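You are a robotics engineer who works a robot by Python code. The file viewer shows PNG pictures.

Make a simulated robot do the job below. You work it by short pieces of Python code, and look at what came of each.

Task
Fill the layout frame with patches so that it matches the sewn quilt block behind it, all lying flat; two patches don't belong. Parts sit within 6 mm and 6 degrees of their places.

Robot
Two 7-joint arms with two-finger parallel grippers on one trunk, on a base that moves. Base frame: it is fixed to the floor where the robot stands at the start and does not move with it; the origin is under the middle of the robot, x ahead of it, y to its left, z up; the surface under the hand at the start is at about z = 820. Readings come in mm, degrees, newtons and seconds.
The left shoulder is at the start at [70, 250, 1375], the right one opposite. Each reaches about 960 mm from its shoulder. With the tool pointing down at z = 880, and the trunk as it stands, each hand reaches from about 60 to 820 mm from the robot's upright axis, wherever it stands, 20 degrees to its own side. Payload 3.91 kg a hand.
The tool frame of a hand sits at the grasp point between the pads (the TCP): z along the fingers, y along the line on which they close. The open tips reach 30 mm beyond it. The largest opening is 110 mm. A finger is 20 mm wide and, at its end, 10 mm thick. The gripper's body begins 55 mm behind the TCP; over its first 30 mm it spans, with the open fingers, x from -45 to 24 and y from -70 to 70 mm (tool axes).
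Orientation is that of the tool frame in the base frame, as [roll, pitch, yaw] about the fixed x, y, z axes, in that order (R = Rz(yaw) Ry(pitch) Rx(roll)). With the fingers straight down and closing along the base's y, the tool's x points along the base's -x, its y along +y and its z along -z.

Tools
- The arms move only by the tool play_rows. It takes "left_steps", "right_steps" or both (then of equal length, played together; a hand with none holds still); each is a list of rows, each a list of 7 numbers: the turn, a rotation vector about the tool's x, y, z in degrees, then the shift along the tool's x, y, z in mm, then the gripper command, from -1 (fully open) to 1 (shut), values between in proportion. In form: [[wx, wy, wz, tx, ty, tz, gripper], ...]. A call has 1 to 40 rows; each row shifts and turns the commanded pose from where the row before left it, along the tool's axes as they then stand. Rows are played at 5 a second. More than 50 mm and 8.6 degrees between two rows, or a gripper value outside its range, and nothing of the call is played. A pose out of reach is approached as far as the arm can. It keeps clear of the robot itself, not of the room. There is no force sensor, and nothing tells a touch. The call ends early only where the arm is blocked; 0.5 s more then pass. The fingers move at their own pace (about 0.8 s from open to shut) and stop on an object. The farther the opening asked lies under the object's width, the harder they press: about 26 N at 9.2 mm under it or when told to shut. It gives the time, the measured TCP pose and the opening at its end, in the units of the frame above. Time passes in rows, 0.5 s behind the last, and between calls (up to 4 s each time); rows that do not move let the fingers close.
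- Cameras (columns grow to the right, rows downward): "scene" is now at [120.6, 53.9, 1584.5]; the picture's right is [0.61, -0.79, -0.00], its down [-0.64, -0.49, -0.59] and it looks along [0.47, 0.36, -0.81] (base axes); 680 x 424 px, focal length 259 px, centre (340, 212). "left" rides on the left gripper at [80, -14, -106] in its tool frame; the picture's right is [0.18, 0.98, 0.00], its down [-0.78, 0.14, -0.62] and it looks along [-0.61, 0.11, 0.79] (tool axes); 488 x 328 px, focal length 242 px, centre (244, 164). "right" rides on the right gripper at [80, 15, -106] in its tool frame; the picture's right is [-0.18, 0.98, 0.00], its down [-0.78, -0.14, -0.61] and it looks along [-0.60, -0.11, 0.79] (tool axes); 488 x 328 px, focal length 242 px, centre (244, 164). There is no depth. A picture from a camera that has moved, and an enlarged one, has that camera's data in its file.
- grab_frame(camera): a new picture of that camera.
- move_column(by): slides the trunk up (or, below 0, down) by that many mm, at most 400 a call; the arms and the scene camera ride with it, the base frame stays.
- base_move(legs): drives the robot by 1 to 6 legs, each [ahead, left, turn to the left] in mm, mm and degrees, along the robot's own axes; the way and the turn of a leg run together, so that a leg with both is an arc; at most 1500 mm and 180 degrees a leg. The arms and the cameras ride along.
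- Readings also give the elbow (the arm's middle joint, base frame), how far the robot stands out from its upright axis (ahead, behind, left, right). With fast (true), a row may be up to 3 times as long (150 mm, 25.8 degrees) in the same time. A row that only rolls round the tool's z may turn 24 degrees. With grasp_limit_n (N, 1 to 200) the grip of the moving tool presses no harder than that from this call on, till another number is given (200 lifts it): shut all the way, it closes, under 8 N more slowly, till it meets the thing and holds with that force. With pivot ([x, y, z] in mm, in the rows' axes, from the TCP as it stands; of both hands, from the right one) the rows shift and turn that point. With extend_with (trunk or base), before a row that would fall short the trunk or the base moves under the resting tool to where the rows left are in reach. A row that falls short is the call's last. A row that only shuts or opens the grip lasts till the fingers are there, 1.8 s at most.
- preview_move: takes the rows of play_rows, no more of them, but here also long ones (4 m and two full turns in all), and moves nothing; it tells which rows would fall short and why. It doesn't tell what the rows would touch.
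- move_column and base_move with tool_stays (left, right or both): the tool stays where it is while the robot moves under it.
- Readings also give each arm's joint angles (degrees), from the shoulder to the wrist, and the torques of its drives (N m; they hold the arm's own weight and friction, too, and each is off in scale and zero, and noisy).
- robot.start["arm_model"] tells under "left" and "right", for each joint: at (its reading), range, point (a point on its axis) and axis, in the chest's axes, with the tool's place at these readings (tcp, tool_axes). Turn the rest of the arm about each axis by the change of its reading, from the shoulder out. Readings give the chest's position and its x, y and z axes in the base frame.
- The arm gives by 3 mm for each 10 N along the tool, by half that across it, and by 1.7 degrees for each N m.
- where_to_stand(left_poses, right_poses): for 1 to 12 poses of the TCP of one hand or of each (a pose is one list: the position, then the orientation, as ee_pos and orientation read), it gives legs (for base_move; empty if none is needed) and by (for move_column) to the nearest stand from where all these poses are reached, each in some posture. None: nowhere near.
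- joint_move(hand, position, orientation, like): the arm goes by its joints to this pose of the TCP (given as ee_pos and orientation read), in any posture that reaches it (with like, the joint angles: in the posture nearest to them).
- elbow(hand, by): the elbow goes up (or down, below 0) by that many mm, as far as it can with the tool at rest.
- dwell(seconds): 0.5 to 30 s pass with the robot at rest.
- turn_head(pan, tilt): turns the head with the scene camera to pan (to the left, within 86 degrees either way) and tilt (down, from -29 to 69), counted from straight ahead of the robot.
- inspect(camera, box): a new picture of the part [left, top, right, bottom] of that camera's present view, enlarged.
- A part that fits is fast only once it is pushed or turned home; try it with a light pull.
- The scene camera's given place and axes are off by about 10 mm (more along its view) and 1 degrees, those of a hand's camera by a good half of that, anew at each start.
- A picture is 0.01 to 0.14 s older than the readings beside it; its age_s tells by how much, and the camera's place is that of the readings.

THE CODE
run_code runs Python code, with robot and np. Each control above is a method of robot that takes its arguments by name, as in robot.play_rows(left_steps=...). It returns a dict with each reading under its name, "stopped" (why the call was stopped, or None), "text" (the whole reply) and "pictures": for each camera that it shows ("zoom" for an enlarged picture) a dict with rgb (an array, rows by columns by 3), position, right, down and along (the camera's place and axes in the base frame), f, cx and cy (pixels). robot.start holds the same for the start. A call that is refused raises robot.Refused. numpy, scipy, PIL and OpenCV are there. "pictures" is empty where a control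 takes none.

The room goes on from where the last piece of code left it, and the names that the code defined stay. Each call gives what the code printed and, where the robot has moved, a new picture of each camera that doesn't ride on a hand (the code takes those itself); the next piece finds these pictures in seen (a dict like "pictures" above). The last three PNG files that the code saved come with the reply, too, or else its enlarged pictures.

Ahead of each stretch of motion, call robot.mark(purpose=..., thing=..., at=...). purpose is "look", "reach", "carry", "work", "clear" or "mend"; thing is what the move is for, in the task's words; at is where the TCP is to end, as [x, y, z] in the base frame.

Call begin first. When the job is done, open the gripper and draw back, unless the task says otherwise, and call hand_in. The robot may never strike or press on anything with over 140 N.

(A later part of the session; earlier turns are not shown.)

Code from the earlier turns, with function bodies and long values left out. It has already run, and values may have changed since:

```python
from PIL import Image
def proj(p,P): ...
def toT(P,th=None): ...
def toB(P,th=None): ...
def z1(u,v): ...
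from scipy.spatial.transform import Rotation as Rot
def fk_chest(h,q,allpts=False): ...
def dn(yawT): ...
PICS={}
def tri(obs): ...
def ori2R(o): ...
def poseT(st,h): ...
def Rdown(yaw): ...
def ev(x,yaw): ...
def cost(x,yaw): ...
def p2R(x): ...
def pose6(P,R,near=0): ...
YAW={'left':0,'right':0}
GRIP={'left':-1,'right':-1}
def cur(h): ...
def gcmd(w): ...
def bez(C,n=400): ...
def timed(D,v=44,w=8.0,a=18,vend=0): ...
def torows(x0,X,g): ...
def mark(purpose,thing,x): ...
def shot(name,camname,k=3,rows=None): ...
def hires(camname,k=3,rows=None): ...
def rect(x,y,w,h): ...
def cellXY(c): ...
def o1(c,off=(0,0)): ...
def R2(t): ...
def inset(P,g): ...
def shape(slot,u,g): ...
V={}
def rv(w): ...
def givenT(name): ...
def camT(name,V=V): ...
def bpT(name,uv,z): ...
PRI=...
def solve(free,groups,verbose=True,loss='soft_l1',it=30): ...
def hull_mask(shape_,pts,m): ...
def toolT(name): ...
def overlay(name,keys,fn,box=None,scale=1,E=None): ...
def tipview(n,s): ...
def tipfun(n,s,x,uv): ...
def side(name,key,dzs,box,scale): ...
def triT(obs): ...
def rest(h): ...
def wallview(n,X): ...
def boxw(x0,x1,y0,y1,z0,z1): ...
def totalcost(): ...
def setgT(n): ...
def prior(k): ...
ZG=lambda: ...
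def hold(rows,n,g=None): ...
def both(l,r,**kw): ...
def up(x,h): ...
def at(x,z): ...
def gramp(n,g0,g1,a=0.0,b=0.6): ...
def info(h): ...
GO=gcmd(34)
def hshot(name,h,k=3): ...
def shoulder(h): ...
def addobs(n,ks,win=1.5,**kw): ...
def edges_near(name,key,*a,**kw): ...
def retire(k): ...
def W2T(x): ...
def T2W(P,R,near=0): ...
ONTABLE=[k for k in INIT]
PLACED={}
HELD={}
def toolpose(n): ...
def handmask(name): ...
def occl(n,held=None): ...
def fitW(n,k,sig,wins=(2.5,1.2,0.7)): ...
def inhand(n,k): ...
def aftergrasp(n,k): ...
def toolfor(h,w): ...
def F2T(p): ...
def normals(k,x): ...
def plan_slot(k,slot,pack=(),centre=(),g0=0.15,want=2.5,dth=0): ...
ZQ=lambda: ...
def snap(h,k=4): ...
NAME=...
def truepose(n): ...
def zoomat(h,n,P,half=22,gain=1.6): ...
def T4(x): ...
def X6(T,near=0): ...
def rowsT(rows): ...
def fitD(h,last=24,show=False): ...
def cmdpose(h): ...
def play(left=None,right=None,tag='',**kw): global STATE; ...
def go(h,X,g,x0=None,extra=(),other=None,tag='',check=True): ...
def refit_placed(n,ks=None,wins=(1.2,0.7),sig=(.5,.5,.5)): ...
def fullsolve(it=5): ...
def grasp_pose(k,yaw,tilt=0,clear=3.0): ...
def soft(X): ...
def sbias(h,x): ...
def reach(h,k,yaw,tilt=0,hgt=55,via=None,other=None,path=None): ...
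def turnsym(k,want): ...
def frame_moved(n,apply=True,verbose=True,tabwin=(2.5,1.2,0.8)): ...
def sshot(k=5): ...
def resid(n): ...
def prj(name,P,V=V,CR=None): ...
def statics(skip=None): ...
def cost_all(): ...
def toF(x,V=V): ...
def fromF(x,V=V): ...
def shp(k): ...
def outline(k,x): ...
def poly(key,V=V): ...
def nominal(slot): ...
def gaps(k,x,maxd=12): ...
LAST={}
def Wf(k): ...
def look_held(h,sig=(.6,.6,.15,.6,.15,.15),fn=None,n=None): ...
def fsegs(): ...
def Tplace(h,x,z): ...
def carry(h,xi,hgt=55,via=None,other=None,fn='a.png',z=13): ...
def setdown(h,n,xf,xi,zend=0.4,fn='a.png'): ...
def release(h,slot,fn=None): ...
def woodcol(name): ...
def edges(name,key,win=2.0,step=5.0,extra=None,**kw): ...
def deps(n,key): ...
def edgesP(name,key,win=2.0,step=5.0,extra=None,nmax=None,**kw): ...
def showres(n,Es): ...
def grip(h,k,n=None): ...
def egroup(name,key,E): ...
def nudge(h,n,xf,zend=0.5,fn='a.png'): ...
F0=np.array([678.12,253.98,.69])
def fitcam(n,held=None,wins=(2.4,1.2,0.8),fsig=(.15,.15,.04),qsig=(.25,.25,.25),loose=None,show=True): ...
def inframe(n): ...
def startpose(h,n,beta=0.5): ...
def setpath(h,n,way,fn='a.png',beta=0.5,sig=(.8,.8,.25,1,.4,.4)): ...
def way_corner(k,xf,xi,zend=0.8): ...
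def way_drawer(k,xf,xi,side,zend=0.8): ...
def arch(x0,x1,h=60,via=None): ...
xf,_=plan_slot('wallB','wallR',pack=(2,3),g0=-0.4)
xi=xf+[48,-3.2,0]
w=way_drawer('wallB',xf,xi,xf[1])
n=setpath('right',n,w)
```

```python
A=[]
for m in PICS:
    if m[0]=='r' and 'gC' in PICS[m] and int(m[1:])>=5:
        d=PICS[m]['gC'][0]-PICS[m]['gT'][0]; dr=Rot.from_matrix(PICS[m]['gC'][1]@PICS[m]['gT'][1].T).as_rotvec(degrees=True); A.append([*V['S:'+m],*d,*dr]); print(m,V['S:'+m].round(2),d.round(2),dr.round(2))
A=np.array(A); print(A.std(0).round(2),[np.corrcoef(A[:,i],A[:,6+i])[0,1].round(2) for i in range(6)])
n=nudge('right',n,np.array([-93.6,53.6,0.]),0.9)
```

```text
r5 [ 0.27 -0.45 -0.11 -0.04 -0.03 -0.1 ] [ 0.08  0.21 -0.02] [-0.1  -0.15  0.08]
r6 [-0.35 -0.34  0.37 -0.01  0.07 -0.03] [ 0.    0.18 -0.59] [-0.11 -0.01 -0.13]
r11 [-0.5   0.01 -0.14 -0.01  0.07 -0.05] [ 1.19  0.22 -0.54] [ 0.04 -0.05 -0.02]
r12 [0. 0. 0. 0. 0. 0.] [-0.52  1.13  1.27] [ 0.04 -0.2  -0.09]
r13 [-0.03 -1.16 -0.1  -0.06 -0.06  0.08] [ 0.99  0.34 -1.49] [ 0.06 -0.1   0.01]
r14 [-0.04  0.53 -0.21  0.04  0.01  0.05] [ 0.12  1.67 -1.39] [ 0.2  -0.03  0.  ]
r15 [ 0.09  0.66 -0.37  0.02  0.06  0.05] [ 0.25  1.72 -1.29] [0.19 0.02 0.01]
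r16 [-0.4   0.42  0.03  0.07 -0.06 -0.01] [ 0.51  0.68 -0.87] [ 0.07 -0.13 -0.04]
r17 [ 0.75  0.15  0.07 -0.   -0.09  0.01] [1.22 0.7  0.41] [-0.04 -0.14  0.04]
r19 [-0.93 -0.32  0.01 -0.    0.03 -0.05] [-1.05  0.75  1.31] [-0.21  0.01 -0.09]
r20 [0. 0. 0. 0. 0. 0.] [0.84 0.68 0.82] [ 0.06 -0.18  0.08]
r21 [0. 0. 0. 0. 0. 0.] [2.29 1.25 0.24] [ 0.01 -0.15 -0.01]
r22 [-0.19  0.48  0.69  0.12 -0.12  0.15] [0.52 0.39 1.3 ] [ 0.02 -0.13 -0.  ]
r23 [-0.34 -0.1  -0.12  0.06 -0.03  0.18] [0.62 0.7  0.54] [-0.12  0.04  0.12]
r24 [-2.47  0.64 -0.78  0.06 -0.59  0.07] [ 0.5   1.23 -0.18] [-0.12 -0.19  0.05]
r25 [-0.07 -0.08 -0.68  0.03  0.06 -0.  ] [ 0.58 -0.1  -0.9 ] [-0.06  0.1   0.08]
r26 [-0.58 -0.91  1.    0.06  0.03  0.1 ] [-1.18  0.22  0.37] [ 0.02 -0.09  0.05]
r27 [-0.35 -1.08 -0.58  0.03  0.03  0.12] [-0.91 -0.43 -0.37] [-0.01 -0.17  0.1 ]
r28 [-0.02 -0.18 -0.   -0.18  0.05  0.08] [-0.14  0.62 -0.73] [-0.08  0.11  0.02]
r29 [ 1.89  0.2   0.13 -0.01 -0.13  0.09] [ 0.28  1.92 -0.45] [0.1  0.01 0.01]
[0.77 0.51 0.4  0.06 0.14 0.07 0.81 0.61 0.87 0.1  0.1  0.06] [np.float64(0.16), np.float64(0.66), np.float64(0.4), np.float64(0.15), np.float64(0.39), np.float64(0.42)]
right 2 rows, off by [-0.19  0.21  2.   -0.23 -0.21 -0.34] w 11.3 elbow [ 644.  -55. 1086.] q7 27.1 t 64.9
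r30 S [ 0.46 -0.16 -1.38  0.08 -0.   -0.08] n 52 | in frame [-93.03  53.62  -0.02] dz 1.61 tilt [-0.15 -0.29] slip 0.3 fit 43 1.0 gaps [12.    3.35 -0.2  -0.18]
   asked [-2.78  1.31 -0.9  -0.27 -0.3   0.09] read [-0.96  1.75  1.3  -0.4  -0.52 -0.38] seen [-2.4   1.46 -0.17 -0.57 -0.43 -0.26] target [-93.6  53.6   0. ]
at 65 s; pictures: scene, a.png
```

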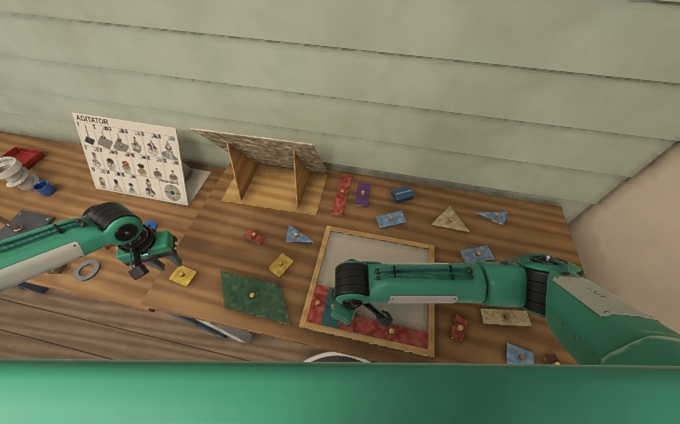

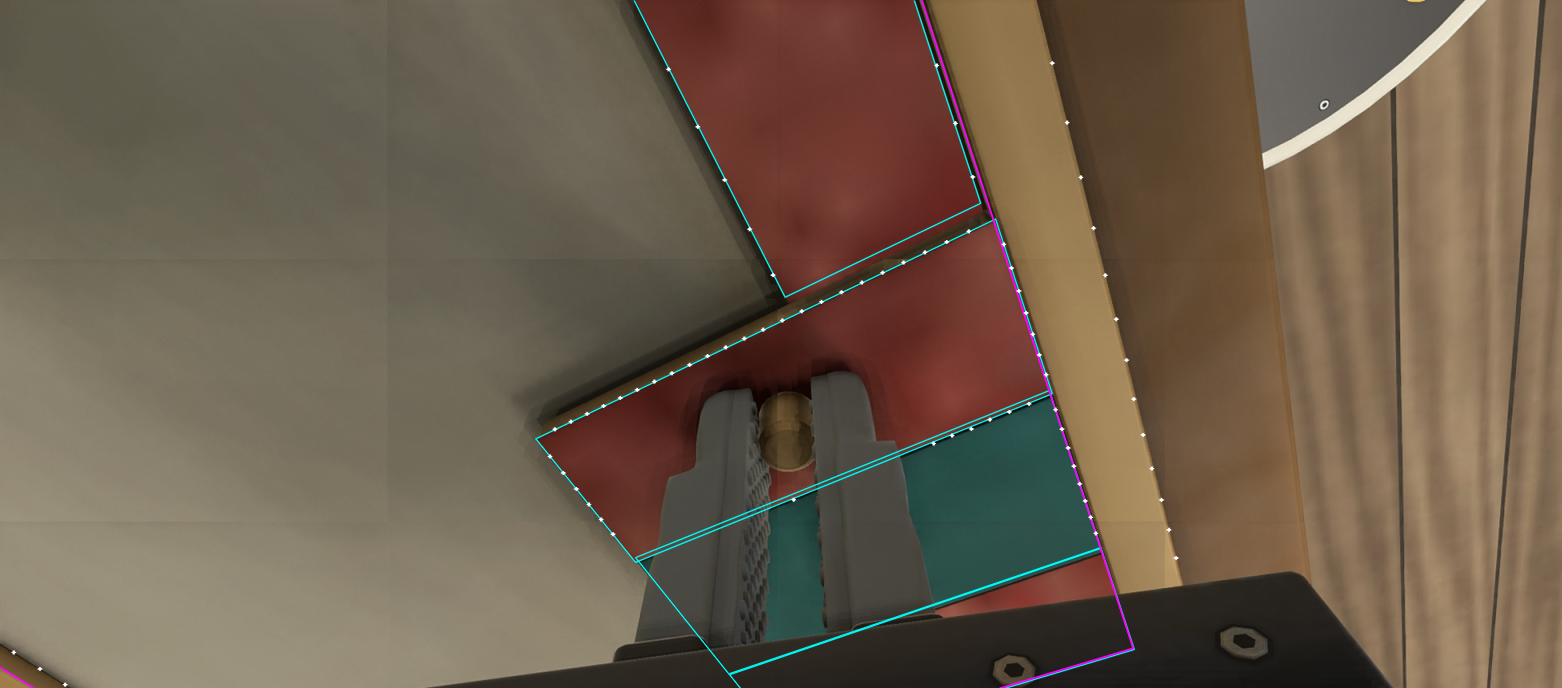

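```python
OVER=-1.4
def corner(h,k,slot,pack,fn='a.png',other=None,hgt=55,via=None):
    xf,xi=plan_slot(k,slot,pack=pack,g0=0.25); print('   seat',xf.round(2),'entry',xi.round(2))
    n=carry(h,xi,fn=None,other=other,hgt=hgt,via=via)
    xf,xi=plan_slot(k,slot,pack=pack,g0=0.25); xo,_=plan_slot(k,slot,pack=pack,g0=OVER)
    assert np.abs(Wf(k)-xi).max()<5 and 8<V['W:'+k][2]-ZQ()<17
    n=setpath(h,n,way_corner(k,xo,xi),fn=fn); g=gaps(k,Wf(k)); dz=V['W:'+k][2]-ZQ()
    ok=all(g[i]<0.8 for i in pack) and dz<3 and abs(Wf(k)[2])<1
    print('   seated' if ok else '   NOT seated'); return n,ok
n=release('right','wallR','b.png')
turnsym('redA',-80)
n=reach('right','redA',65); grip('right','redA',n)
n,ok=corner('right','redA','p1',(2,3))
```

```text
r31 frame [ 0.02  0.05 -0.01] patches {'wallB': [0.29, -0.88, -0.01]} res 0.11
released wallB r31 S [-0.82 -1.32 -1.64 -0.07 -0.18  0.08] Q [-92.74  52.74  -0.03] off nominal [-0.9  0.8 -0. ] gaps [12.    2.35  0.09  0.72]
right 16 rows, off by [ 0.16  0.16 -0.65 -0.    0.14 -0.18] w 33.0 elbow [ 533. -320. 1281.] q7 -13.4 t 69.9
r32 S [-0.76 -0.64  0.09 -0.15  0.01 -0.03] knob in tool [-0.89 -0.04 26.41] tip clearance 2.4 edges 20 True
grasp redA S [-0.36 -0.05  0.32 -0.17  0.06 -0.03] n 119 W [ 731.32 -104.34  826.51   80.13   -0.03   -0.04] fit 12 0.42 1.0 in hand [-0.25 -0.16 32.75]
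   seat [-71.8   17.07   0.  ] entry [-69.55  14.82   0.  ]
right 16 rows, off by [-0.05 -1.28  1.61  0.17  0.01  0.14] w 11.1 elbow [ 604. -102. 1073.] q7 105.6 t 74.7
    r34 frame [ 0.09 -0.16  0.01] patches {'wallA': [0.26, -0.07, 0.0]} res 0.07
r34 S [-0.79  0.38 -0.82  0.   -0.19  0.09] n 246 | in frame [-70.08  14.42   0.2 ] dz 14.35 tilt [ 0.   -0.05] slip 0.1 fit 12 1.0 gaps [12.   12.    1.97  2.72]
   lag at hover [-0.37 -0.69  1.28  0.25  0.01 -0.06]
right 6 rows, off by [-0.02 -0.31  0.32 -0.29 -0.02  0.04] w 11.1 elbow [ 600. -100. 1069.] q7 106.2 t 76.2
    r35 frame [-0.05 -0.27  0.02] patches {'stripB': [-0.37, -0.35, 0.29], 'wallB': [0.11, 0.58, 0.13]} res 0.06
r35 S [ 0.67 -0.76  0.04 -0.03  0.07  0.08] n 220 | in frame [-72.73  17.63  -0.  ] dz 1.04 tilt [-0.    0.05] slip 0.22 fit 12 1.0 gaps [12.   12.    0.21  0.24]
   aimed at [-73.49  18.64   0.     0.8 ]
   seated
at 76 s; pictures: scene, b.png, a.png
```

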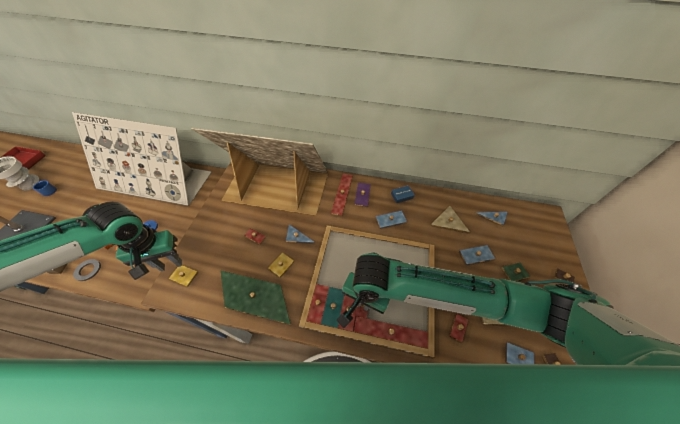

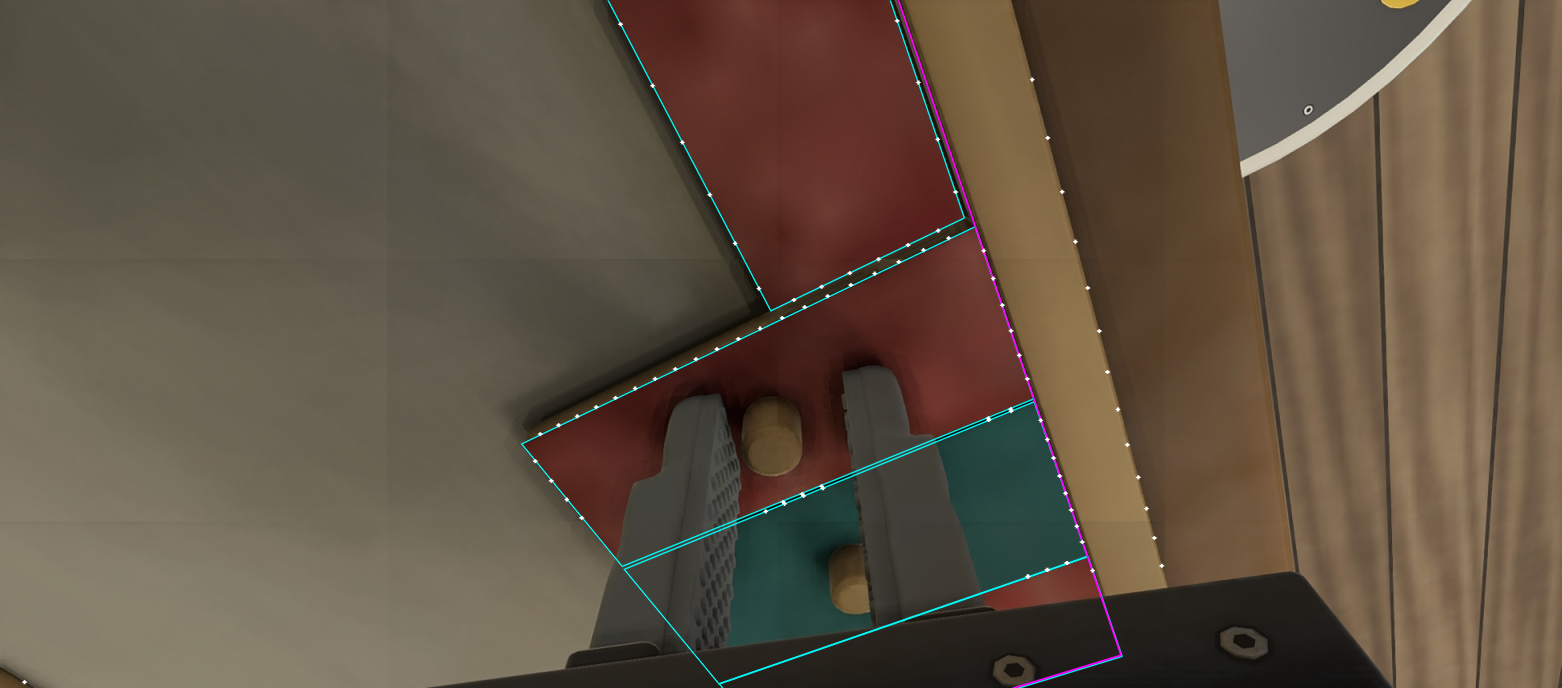

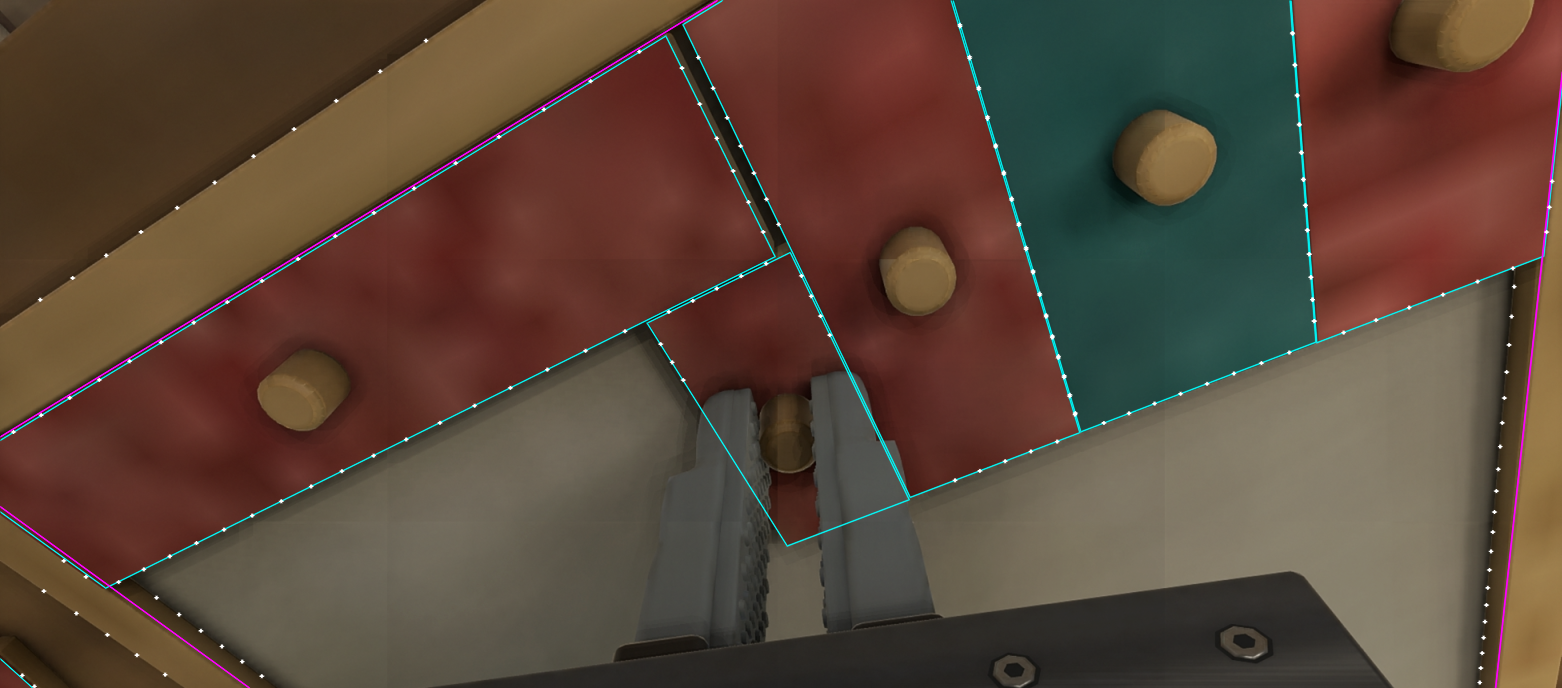

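```python
def park(h,xy,yaw,z=935):
    x0=cmdpose(h); x1=np.array([xy[0],xy[1],z,yaw,0,0]); X=timed(bez([x0,at(x0,z),at(x0,z),x1]),a=14); YAW[h]=yaw
    return torows(x0,X,gramp(len(X),GRIP[h],GO,0.3,0.7))
def dive(x0,x1): return timed(bez([x0,at(x1,x0[2]),at(x1,(x0[2]+x1[2])/2),x1]),a=12)
n=release('right','p1')
turnsym('yelB',-82)
n=reach('left','yelB',30,path=dive,other=park('right',(625,-120),-10)); grip('left','yelB',n)
n,ok=corner('left','yelB','win1',(2,3))
```

```text
r36 frame [-0.1  -0.21 -0.  ] patches {'stripB': [-0.32, 0.0, 0.15]} res 0.06
released redA r36 S [-0.57 -0.62 -0.77  0.06 -0.01 -0.04] Q [-72.91  17.43  -0.03] off nominal [-1.   1.5 -0. ] gaps [12.   12.    0.52  0.51]
left 6 rows, off by [-1.18  0.43 -3.36 -0.1   0.09  0.05] w 34.3 elbow [ 263.  903. 1229.] q7 49.8 t 80.7
l37 S [ 0.26  0.35  1.75 -0.   -0.12  0.02] knob in tool [-0.1  -1.64 25.46] tip clearance 1.44 edges 24 True
grasp yelB S [ 1.12 -0.08  0.47 -0.03 -0.11  0.04] n 8 W [576.55 806.59 826.25  81.58   0.05   0.06] fit 25 0.26 1.0 in hand [ 0.02  0.18 30.39]
   seat [-73.04 -22.22   0.  ] entry [-70.79 -24.47   0.  ]
left 19 rows, off by [ 0.35  1.16 -0.17  0.16  0.33  0.07] w 10.9 elbow [ 516.  590. 1056.] q7 27.1 t 85.9
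    l39 frame [ 0.01 -0.    0.  ] patches {'stripB': [0.05, -0.38, -0.0], 'wallB': [-0.03, 0.14, -0.22]} res 0.03
l39 S [-0.56 -1.16 -2.05 -0.11 -0.19 -0.06] n 131 | in frame [-70.65 -24.67   0.11] dz 10.88 tilt [ 0.26 -0.14] slip 0.11 fit 25 1.0 gaps [12.   12.    2.64  2.82]
   lag at hover [-0.11  0.2  -0.73  0.05  0.16 -0.15]
left 6 rows, off by [ 1.95 -0.47  1.34  0.08 -0.29 -0.09] w 10.9 elbow [ 513.  596. 1059.] q7 26.7 t 87.2
l40 S [ 0.28 -0.29 -0.12  0.1  -0.1   0.01] n 88 | in frame [-71.98 -21.26   0.07] dz 1.93 tilt [ 0.02 -0.35] slip 0.21 fit 25 1.0 gaps [12.   12.    1.34 -0.5 ]
   aimed at [-74.65 -20.39   0.     0.8 ]
   NOT seated
at 87 s; pictures: scene, a.png
```

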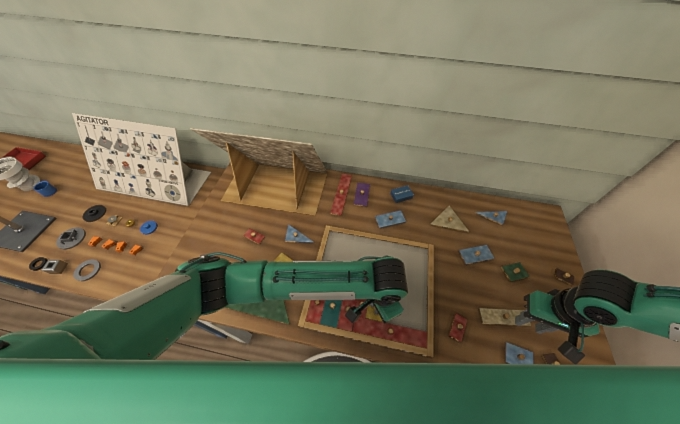

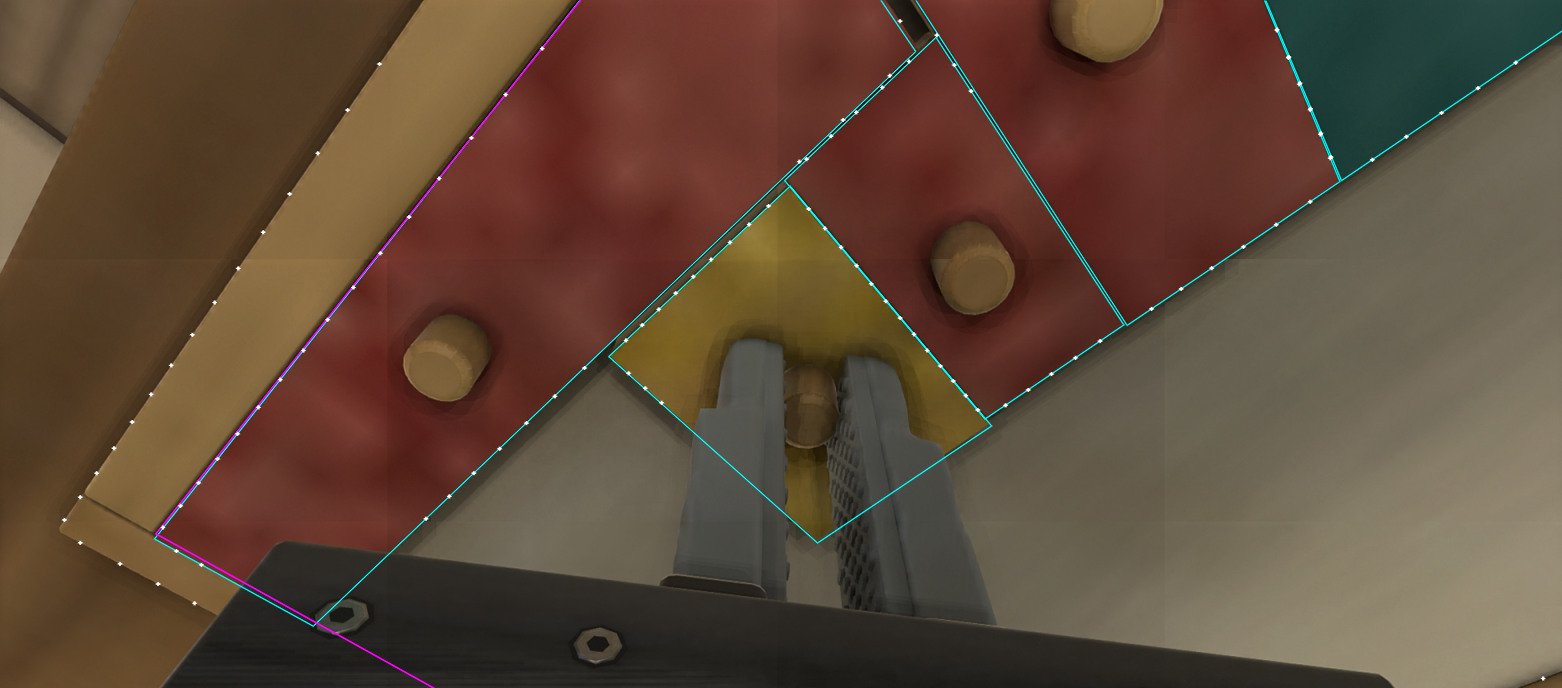

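```python
def aftergrasp(n,k):
    h=PICS[n]['cam']; x=V['P:'+k]; key='W:'+k; V[key]=np.array([x[0],x[1],V['z'][0],x[2],0,0])
    Es,sd=fitcam(n,k); Pt,Rt=toolpose(n); w=V[key]; w[:3]-=Rt[:,1]*((w[:3]-Pt)@Rt[:,1]); w[2]=V['z'][0]
    PRI[key]=(w.copy(),[1,1,.12,1.5,.1,.1]); Es={q:E for q,E in Es.items() if q[0]=='P'}
    for win in(2.5,1.2,.7):
        E=edges(n,key,win,step=3); solve(['S:'+n,key],[egroup(n,q,e) for q,e in Es.items()]+[egroup(n,key,E)],verbose=False,it=8)
    t,R=inhand(n,k); HELD[h]=(k,t,R); ONTABLE.remove(k); r_=egroup(n,key,E)[0].mm(V)
    print('grasp',k,'S',V['S:'+n].round(2),'n',sum(map(len,Es.values())),'turned',round(V[key][3]-x[2],2),'fit',len(E),(np.abs(r_)<.3).mean().round(2),'in hand',t.round(2))
    return Es,E
def corner(h,k,slot,pack,fn='a.png',other=None,hgt=55,via=None):
    xf,xi=plan_slot(k,slot,pack=pack,g0=0.25); print('   seat',xf.round(2),'entry',xi.round(2))
    n=carry(h,xi,fn=None,other=other,hgt=hgt,via=via)
    xf,xi=plan_slot(k,slot,pack=pack,g0=0.25); xo,_=plan_slot(k,slot,pack=pack,g0=OVER)
    assert np.abs(Wf(k)-xi).max()<5 and 8<V['W:'+k][2]-ZQ()<17
    n=setpath(h,n,way_corner(k,xo,xi),fn=fn); g=gaps(k,Wf(k)); dz=V['W:'+k][2]-ZQ()
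    ok=all(g[i]<1.0 for i in pack) and dz<3 and abs(Wf(k)[2])<1
    print('   seated' if ok else '   NOT seated'); return n,ok
n=release('left','win1','b.png')
turnsym('redC',-75)
n=reach('left','redC',5); grip('left','redC',n)
n,ok=corner('left','redC','p2',(2,3))
```

```text
l41 frame [ 0.02  0.01 -0.  ] patches {'yelB': [0.13, -0.49, 0.06]} res 0.03
released yelB l41 S [-0.68 -0.2  -1.08  0.06 -0.14 -0.02] Q [-71.85 -21.75   0.13] off nominal [0.1 2.2 0.1] gaps [12.   12.    1.56  0.09]
left 16 rows, off by [-1.32  0.54  0.55 -0.2  -0.03  0.3 ] w 34.5 elbow [ 416.  809. 1125.] q7 33.0 t 91.3
l42 S [ 0.2   0.34  0.26  0.03 -0.07 -0.06] knob in tool [-1.3  -1.13 27.65] tip clearance 3.62 edges 18 True
grasp redC S [-0.03 -0.57  0.41 -0.05 -0.05 -0.07] n 27 turned -0.15 fit 20 1.0 in hand [-1.8   0.1  32.27]
   seat [-73.02 -61.46   0.  ] entry [-70.77 -63.71   0.  ]
left 17 rows, off by [ 2.15 -1.51  0.24  0.05  0.05  0.28] w 11.1 elbow [ 536.  557. 1067.] q7 11.7 t 95.7
l44 S [-0.42 -0.13 -1.13  0.06 -0.15  0.05] n 100 | in frame [-68.74 -64.76   0.18] dz 12.84 tilt [0.1  0.13] slip 0.08 fit 15 1.0 gaps [12.   12.    4.55  3.61]
   lag at hover [ 1.53 -0.98 -0.13  0.06  0.1   0.08]
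left 6 rows, off by [ 1.58  0.07  2.52  0.04 -0.34 -0.4 ] w 11.1 elbow [ 531.  563. 1064.] q7 11.8 t 97.3
l45 S [-0.78 -1.01 -1.39  0.03 -0.16 -0.01] n 78 | in frame [-73.12 -60.84  -0.01] dz 2.04 tilt [-0.31 -0.55] slip 0.16 fit 15 1.0 gaps [12.   12.    0.15 -0.32]
   aimed at [-74.67 -59.81   0.     0.8 ]
   seated
at 97 s; pictures: scene, b.png, a.png
```

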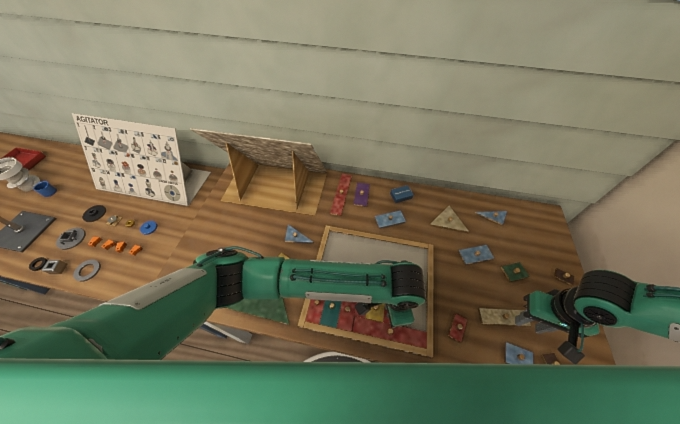

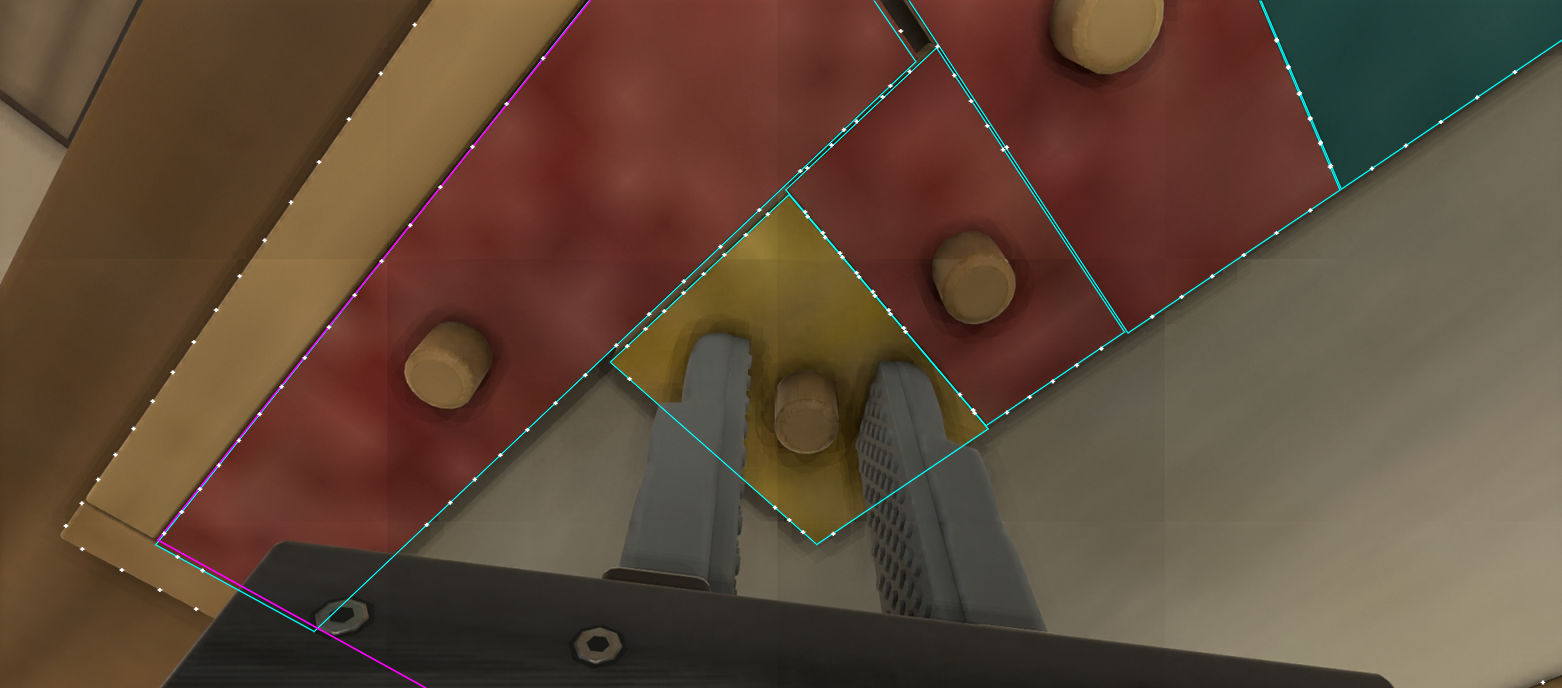

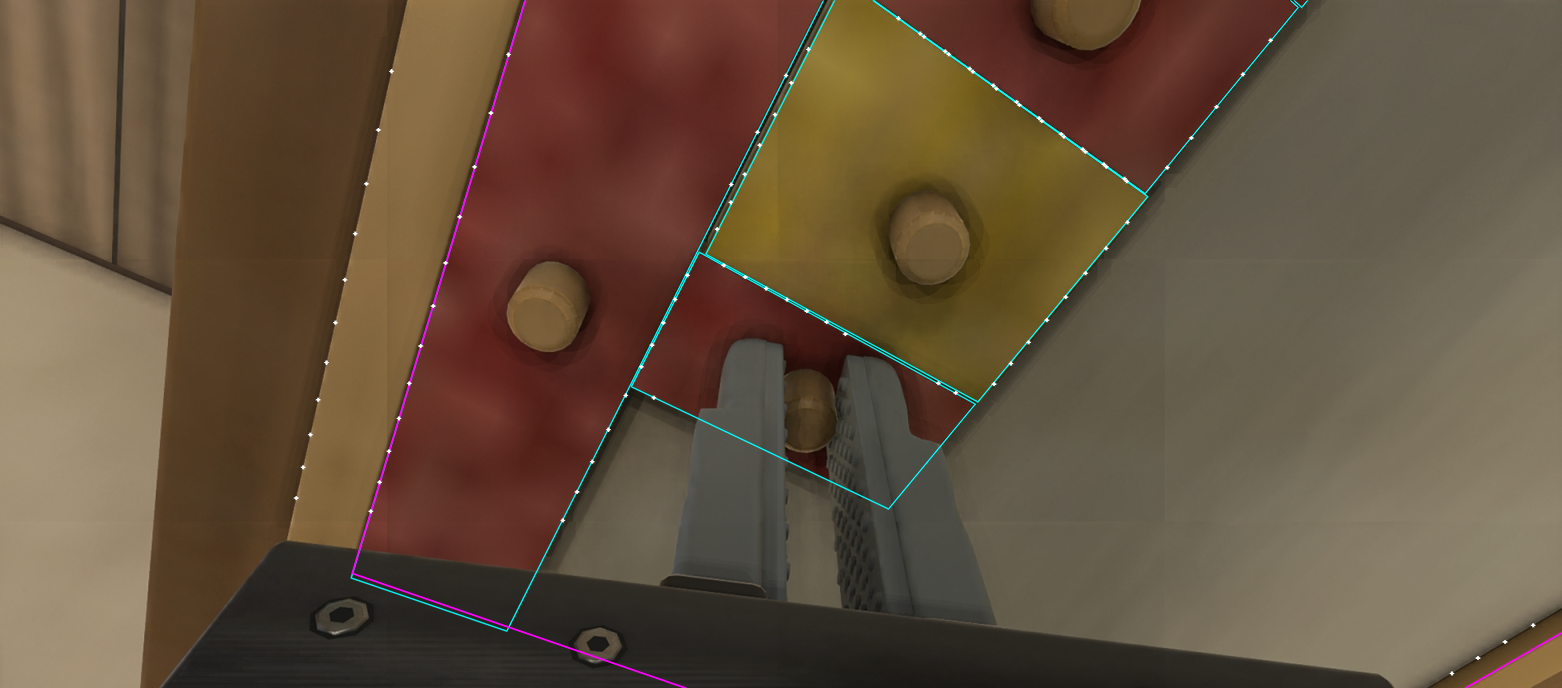

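```python
REC={}
_fitcam=fitcam
def fitcam(n,held=None,**kw):
    Es,sd=_fitcam(n,held,**kw); REC[n]=(held,list(PLACED),list(ONTABLE),V['W:'+held].copy() if held else None); return Es,sd
n=release('left','p2'); print(n,[m for m in PICS if int(m[1:])>=34])
def joint(ns,extra_free=('Fw',),win=1.2,verbose=True):
    """joint fit of cameras and laid patches over pictures in which those patches did not move"""
    global PLACED,ONTABLE
    Pk,Ok,Hk=dict(PLACED),list(ONTABLE),dict(HELD); Wk={k:v.copy() for k,v in V.items() if k[0]=='W'}
    PRI['F']=(F0,(.2,.2,.05)); PRI['Fw']=(np.array([289.0,321.1,6.0]),[.3,.3,.1])
    for k in PLACED: PRI['Q:'+k]=(V['Q:'+k].copy(),(1.5,1.5,1))
    for w in(win,0.7):
        G=[];EE={}
        for m,pl in ns.items():
            PLACED={k:Pk[k] for k in pl}; HELD.clear(); ex=occl(m)
            for k in statics():
                if k[0]=='P': continue
                E=edges(m,k,w,extra=ex,step=4.5)
                if len(E)>=3: G.append(egroup(m,k,E)); EE.setdefault(m,{})[k]=E
        PLACED=Pk; HELD.update(Hk)
        sd=solve(['S:'+m for m in ns]+['Q:'+k for k in PLACED]+['F']+list(extra_free),G,verbose=False,it=10)
    if verbose:
        print('Fw',V['Fw'].round(2),sd.get('Fw',np.zeros(1)).round(2))
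        for k in PLACED: print(' ',k,V['Q:'+k].round(2),sd['Q:'+k].round(2),gaps(k,V['Q:'+k]).round(2))
    return EE
base_=['stripB','wallA','door','wallB','redA']
EE=joint({'r36':base_,'l41':base_+['yelB'],n:base_+['yelB','redC']})
for m in EE: print(m,V['S:'+m].round(2)); showres(m,EE[m])
```

```text
l46 frame [ 0.03  0.02 -0.  ] patches {'redA': [0.02, 0.26, -0.09], 'yelB': [-0.12, -0.18, -0.23], 'redC': [0.57, -0.68, -0.19]} res 0.04
released redC l46 S [-1.01 -0.6  -0.5  -0.04 -0.13  0.01] Q [-72.55 -61.52  -0.19] off nominal [-0.6  2.4 -0.2] gaps [12.   12.    0.51  0.2 ]
l46 ['r34', 'r35', 'r36', 'l37', 'l38', 'l39', 'l40', 'l41', 'l42', 'l43', 'l44', 'l45', 'l46']
Fw [288.94 320.91   6.07] [0.29 0.25 0.09]
  stripB [-124.31  -65.27    0.09] [0.26 0.21 0.06] [ 0.53 -0.44  0.31  3.37]
  wallA [-91.82 140.62   0.03] [0.33 0.2  0.13] [12.    0.2   0.99  0.11]
  door [-92.03  97.03   0.03] [0.29 0.18 0.08] [12.    0.17  0.78  0.2 ]
  wallB [-91.93  53.44   0.08] [0.27 0.19 0.09] [12.    0.39  0.86  0.17]
  redA [-72.54  17.68   0.08] [0.25 0.19 0.11] [12.    0.25  0.53  0.39]
  yelB [-71.69 -22.    -0.  ] [0.26 0.21 0.1 ] [12.    0.32  1.28  0.25]
  redC [-72.34 -61.79  -0.16] [0.28 0.24 0.26] [12.   12.    0.53  0.32]
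r36 [-0.12 -0.47 -1.12  0.17 -0.11 -0.11]
   Q:stripB {0: (20, -0.01, 0.08), 1: (4, -0.11, 0.01), 2: (18, 0.03, 0.02), 3: (6, -0.12, 0.01)}
   Q:wallA {0: (6, 0.01, 0.04), 1: (12, -0.06, 0.01), 3: (2, -0.13, 0.0)}
   Q:door {0: (8, 0.07, 0.05), 1: (17, -0.0, 0.02), 3: (12, -0.02, 0.01)}
   Q:wallB {0: (3, 0.02, 0.01), 1: (12, -0.1, 0.12), 2: (1, -0.53, 0.0), 3: (17, -0.09, 0.03)}
   Q:redA {0: (2, 0.04, 0.01), 1: (5, -0.12, 0.13), 2: (4, 0.07, 0.05), 3: (4, 0.16, 0.03)}
   Fout {0: (1, -0.94, 0.0), 1: (7, 0.69, 0.02), 2: (12, 0.1, 0.0), 3: (5, 0.55, 0.02)}
   Flo {1: (6, 0.17, 0.01), 3: (25, 0.1, 0.03)}
l41 [-0.15 -0.36 -1.12  0.14 -0.09 -0.05]
   Q:stripB {0: (15, 0.07, 0.03), 1: (2, -0.16, 0.0), 2: (16, -0.03, 0.02), 3: (1, -0.12, 0.0)}
   Q:door {0: (5, -0.07, 0.0), 1: (6, -0.02, 0.03)}
   Q:wallB {0: (6, -0.01, 0.03), 1: (3, -0.19, 0.16), 3: (6, 0.03, 0.01)}
   Q:redA {0: (5, -0.11, 0.01), 1: (9, 0.07, 0.02), 2: (5, -0.13, 0.01), 3: (4, 0.12, 0.02)}
   Q:yelB {0: (1, -0.17, 0.0), 1: (4, 0.33, 0.04), 2: (8, 0.16, 0.04), 3: (8, -0.14, 0.03)}
   Fout {0: (1, 0.11, 0.0), 1: (4, 0.57, 0.02), 2: (16, 0.18, 0.0)}
   Flo {0: (3, 0.1, 0.03)}
l46 [-0.73 -0.81 -0.51 -0.05 -0.1   0.05]
   Q:stripB {0: (13, -0.12, 0.08), 2: (12, -0.04, 0.02)}
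   Q:redA {0: (5, -0.0, 0.01), 1: (11, 0.13, 0.02)}
   Q:yelB {0: (8, 0.04, 0.03), 1: (7, -0.14, 0.03), 2: (8, -0.12, 0.02), 3: (12, 0.2, 0.03)}
   Q:redC {1: (4, -0.03, 0.01), 2: (4, 0.0, 0.0), 3: (7, -0.02, 0.12)}
   Fout {0: (2, 0.23, 0.0), 2: (12, 0.61, 0.05)}
   Flo {0: (3, 0.05, 0.02)}
at 99 s; pictures: scene, 866_zoom.png, 867_zoom.png, 868_zoom.png
```

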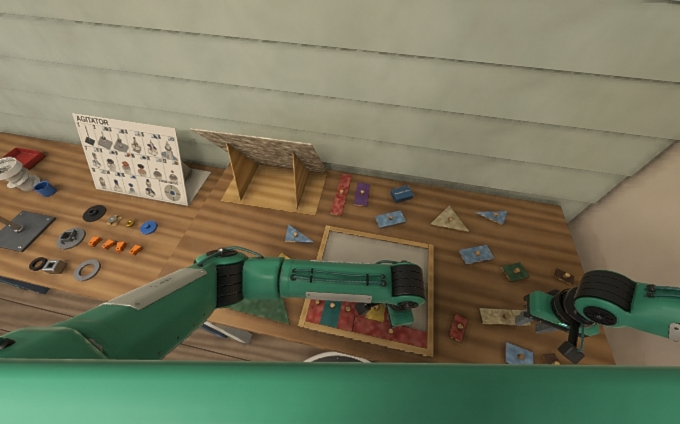

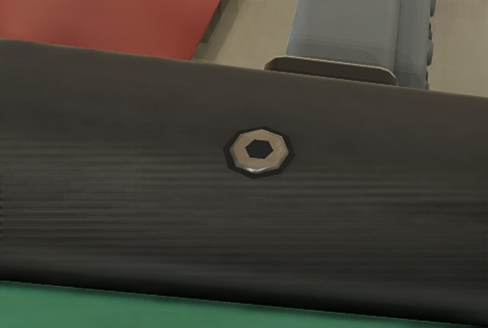

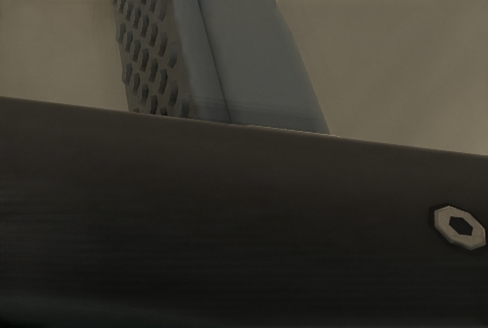

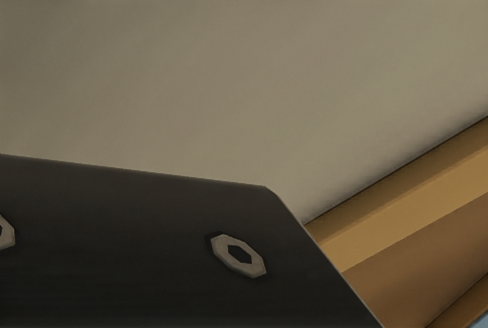

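```python
def blank(): Image.fromarray(np.zeros((8,8,3),np.uint8)).save('z.png')
turnsym('yelA',24)
n=reach('left','yelA',-55); grip('left','yelA',n)
n,ok=corner('left','yelA','win2',(2,3))
```

```text
left 14 rows, off by [ 0.91  1.24 -0.83 -0.2   0.    0.  ] w 33.9 elbow [ 436.  812. 1142.] q7 -3.1 t 102.0
l47 S [-0.44  0.65  0.54 -0.02 -0.12  0.  ] knob in tool [-1.36 -1.67 26.77] tip clearance 2.76 edges 23 True
grasp yelA S [-0.17  0.54  0.54  0.01 -0.01 -0.05] n 26 turned -0.06 fit 32 1.0 in hand [-1.69  0.13 33.16]
   seat [ -72.59 -101.52    0.  ] entry [ -70.34 -103.77    0.  ]
left 15 rows, off by [-0.85 -0.52 -1.66 -0.25  0.25  0.21] w 11.1 elbow [ 509.  512. 1047.] q7 45.6 t 106.2
    l49 frame [-0.01 -0.05  0.  ] patches {'stripB': [-0.02, -0.27, -0.15], 'yelB': [-0.02, 0.02, -0.23]} res 0.04
l49 S [-0.3  -0.08 -0.75 -0.13 -0.16 -0.06] n 169 | in frame [ -71.13 -104.08   -0.26] dz 11.58 tilt [0.14 0.05] slip 0.05 fit 23 1.0 gaps [12.   12.    1.78  3.04]
   lag at hover [-0.38 -0.38 -1.18 -0.28  0.09  0.03]
left 6 rows, off by [ 1.77  1.27 -0.21  0.2   0.01 -0.22] w 11.1 elbow [ 506.  513. 1043.] q7 45.7 t 107.9
l50 S [-0.12 -2.25  0.51  0.    0.16 -0.37] n 148 | in frame [ -72.97 -101.25   -0.25] dz 0.83 tilt [ 0.1  -0.11] slip 0.16 fit 23 1.0 gaps [12.   12.   -0.02  0.29]
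   aimed at [-74.37 -99.77   0.     0.8 ]
   seated
at 108 s; pictures: scene, a.png
```

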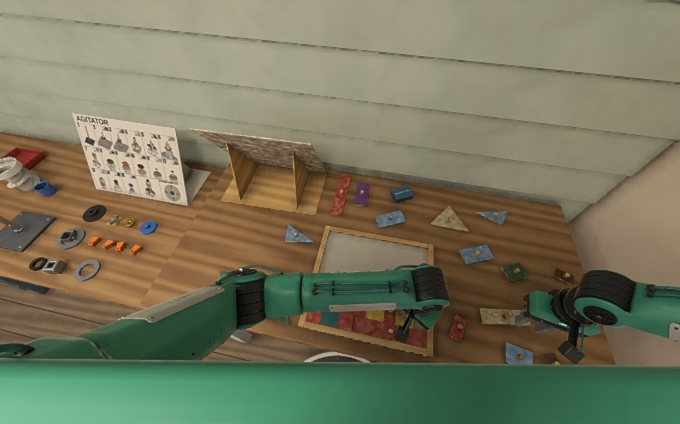

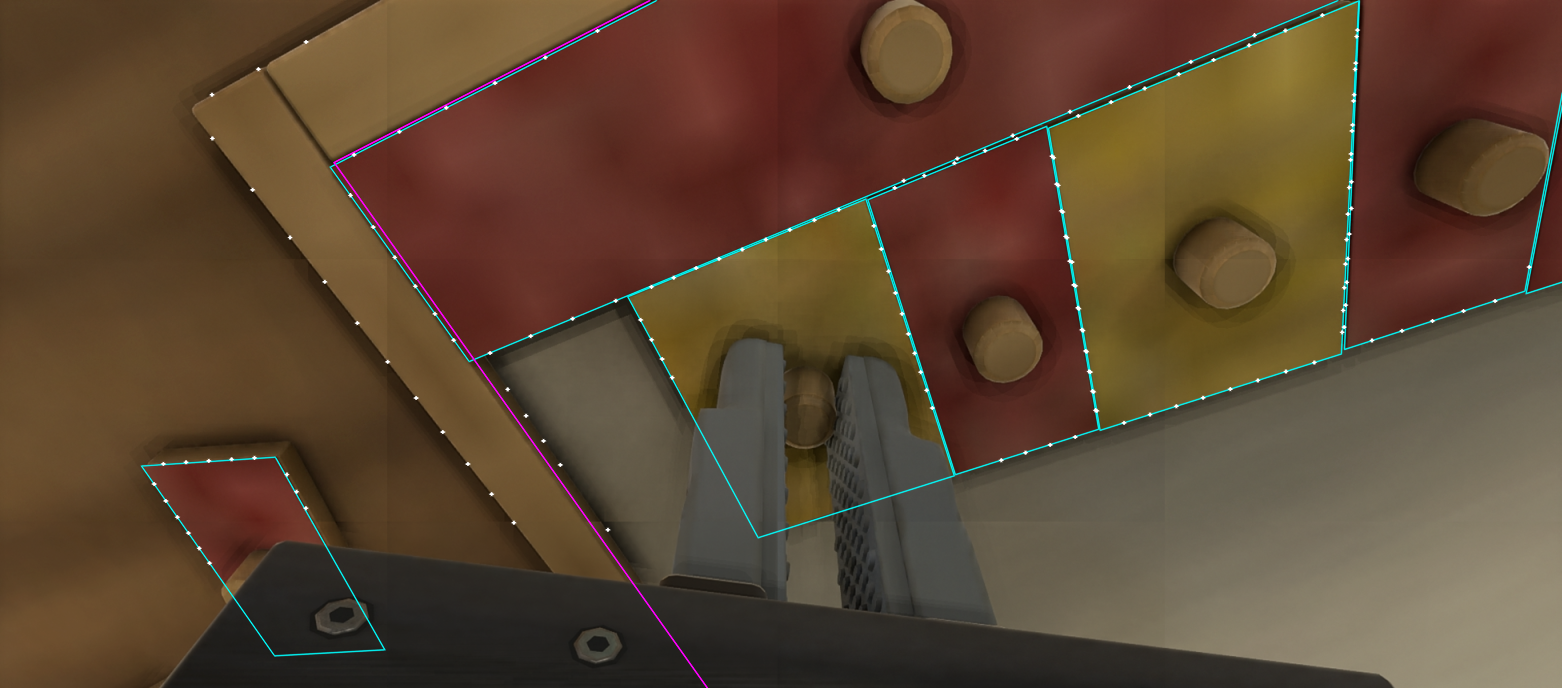

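```python
n=release('left','win2')
turnsym('redB',17)
def late(path,nrows): return lambda x0,x1: np.vstack([np.tile(x0,(nrows,1)),path(x0,x1)])
n=reach('right','redB',-10,path=late(dive,3),other=park('left',(575,640),-20)); grip('right','redB',n)
xf,xi=plan_slot('redB','p3',pack=(2,),centre=[(1,3)],g0=0.25); xf[1]-=0.25; xi=xf+[2.5,0,0]; print(xf,gaps('redB',xf))
n=carry('right',xi,hgt=45,z=12)
```

```text
l51 frame [ 0.03 -0.01  0.02] patches {'yelB': [-0.03, 0.1, 0.3], 'redC': [0.01, 0.11, 0.32], 'yelA': [0.36, 0.11, 0.17]} res 0.03
released yelA l51 S [ 0.18 -1.5  -0.63 -0.04  0.07 -0.08] Q [ -72.61 -101.13   -0.08] off nominal [-0.7  2.7 -0.1] gaps [12.   12.    0.39  0.2 ]
right 13 rows, off by [ 0.05 -0.82  0.18  0.1   0.12  0.08] w 34.6 elbow [ 520. -305. 1227.] q7 87.2 t 112.7
    r52 frame [ 0.   -0.02 -0.03] patches {'yelA': [0.07, 0.88, 0.17]} res 0.07
r52 S [-0.27  0.18 -0.65 -0.1  -0.03 -0.04] knob in tool [ 0.05  0.76 26.84] tip clearance 2.84 edges 21 True
grasp redB S [-0.29 -0.07 -0.29 -0.02  0.03  0.01] n 42 turned 0.1 fit 18 1.0 in hand [ 0.05 -0.16 32.56]
[ -72.7864748  -142.43732056    0.        ] [12.          2.31853425  0.25036551  2.81853425]
right 9 rows, off by [ 0.25  0.47 -0.49 -0.28 -0.08  0.06] w 11.1 elbow [ 567. -245. 1158.] q7 77.5 t 115.4
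    r54 frame [ 0.05 -0.02  0.01] patches {'redA': [0.06, 0.24, 0.02], 'yelB': [0.04, 0.22, 0.03], 'yelA': [-0.11, -0.56, -0.02]} res 0.07
r54 S [ 0.55 -0.29 -0.11 -0.04  0.05 -0.11] n 197 | in frame [ -69.77 -142.29   -0.41] dz 11.67 tilt [-0.13  0.12] slip 0.08 fit 13 1.0 gaps [12.    2.24  3.03  1.9 ]
at 115 s; pictures: scene, a.png
```

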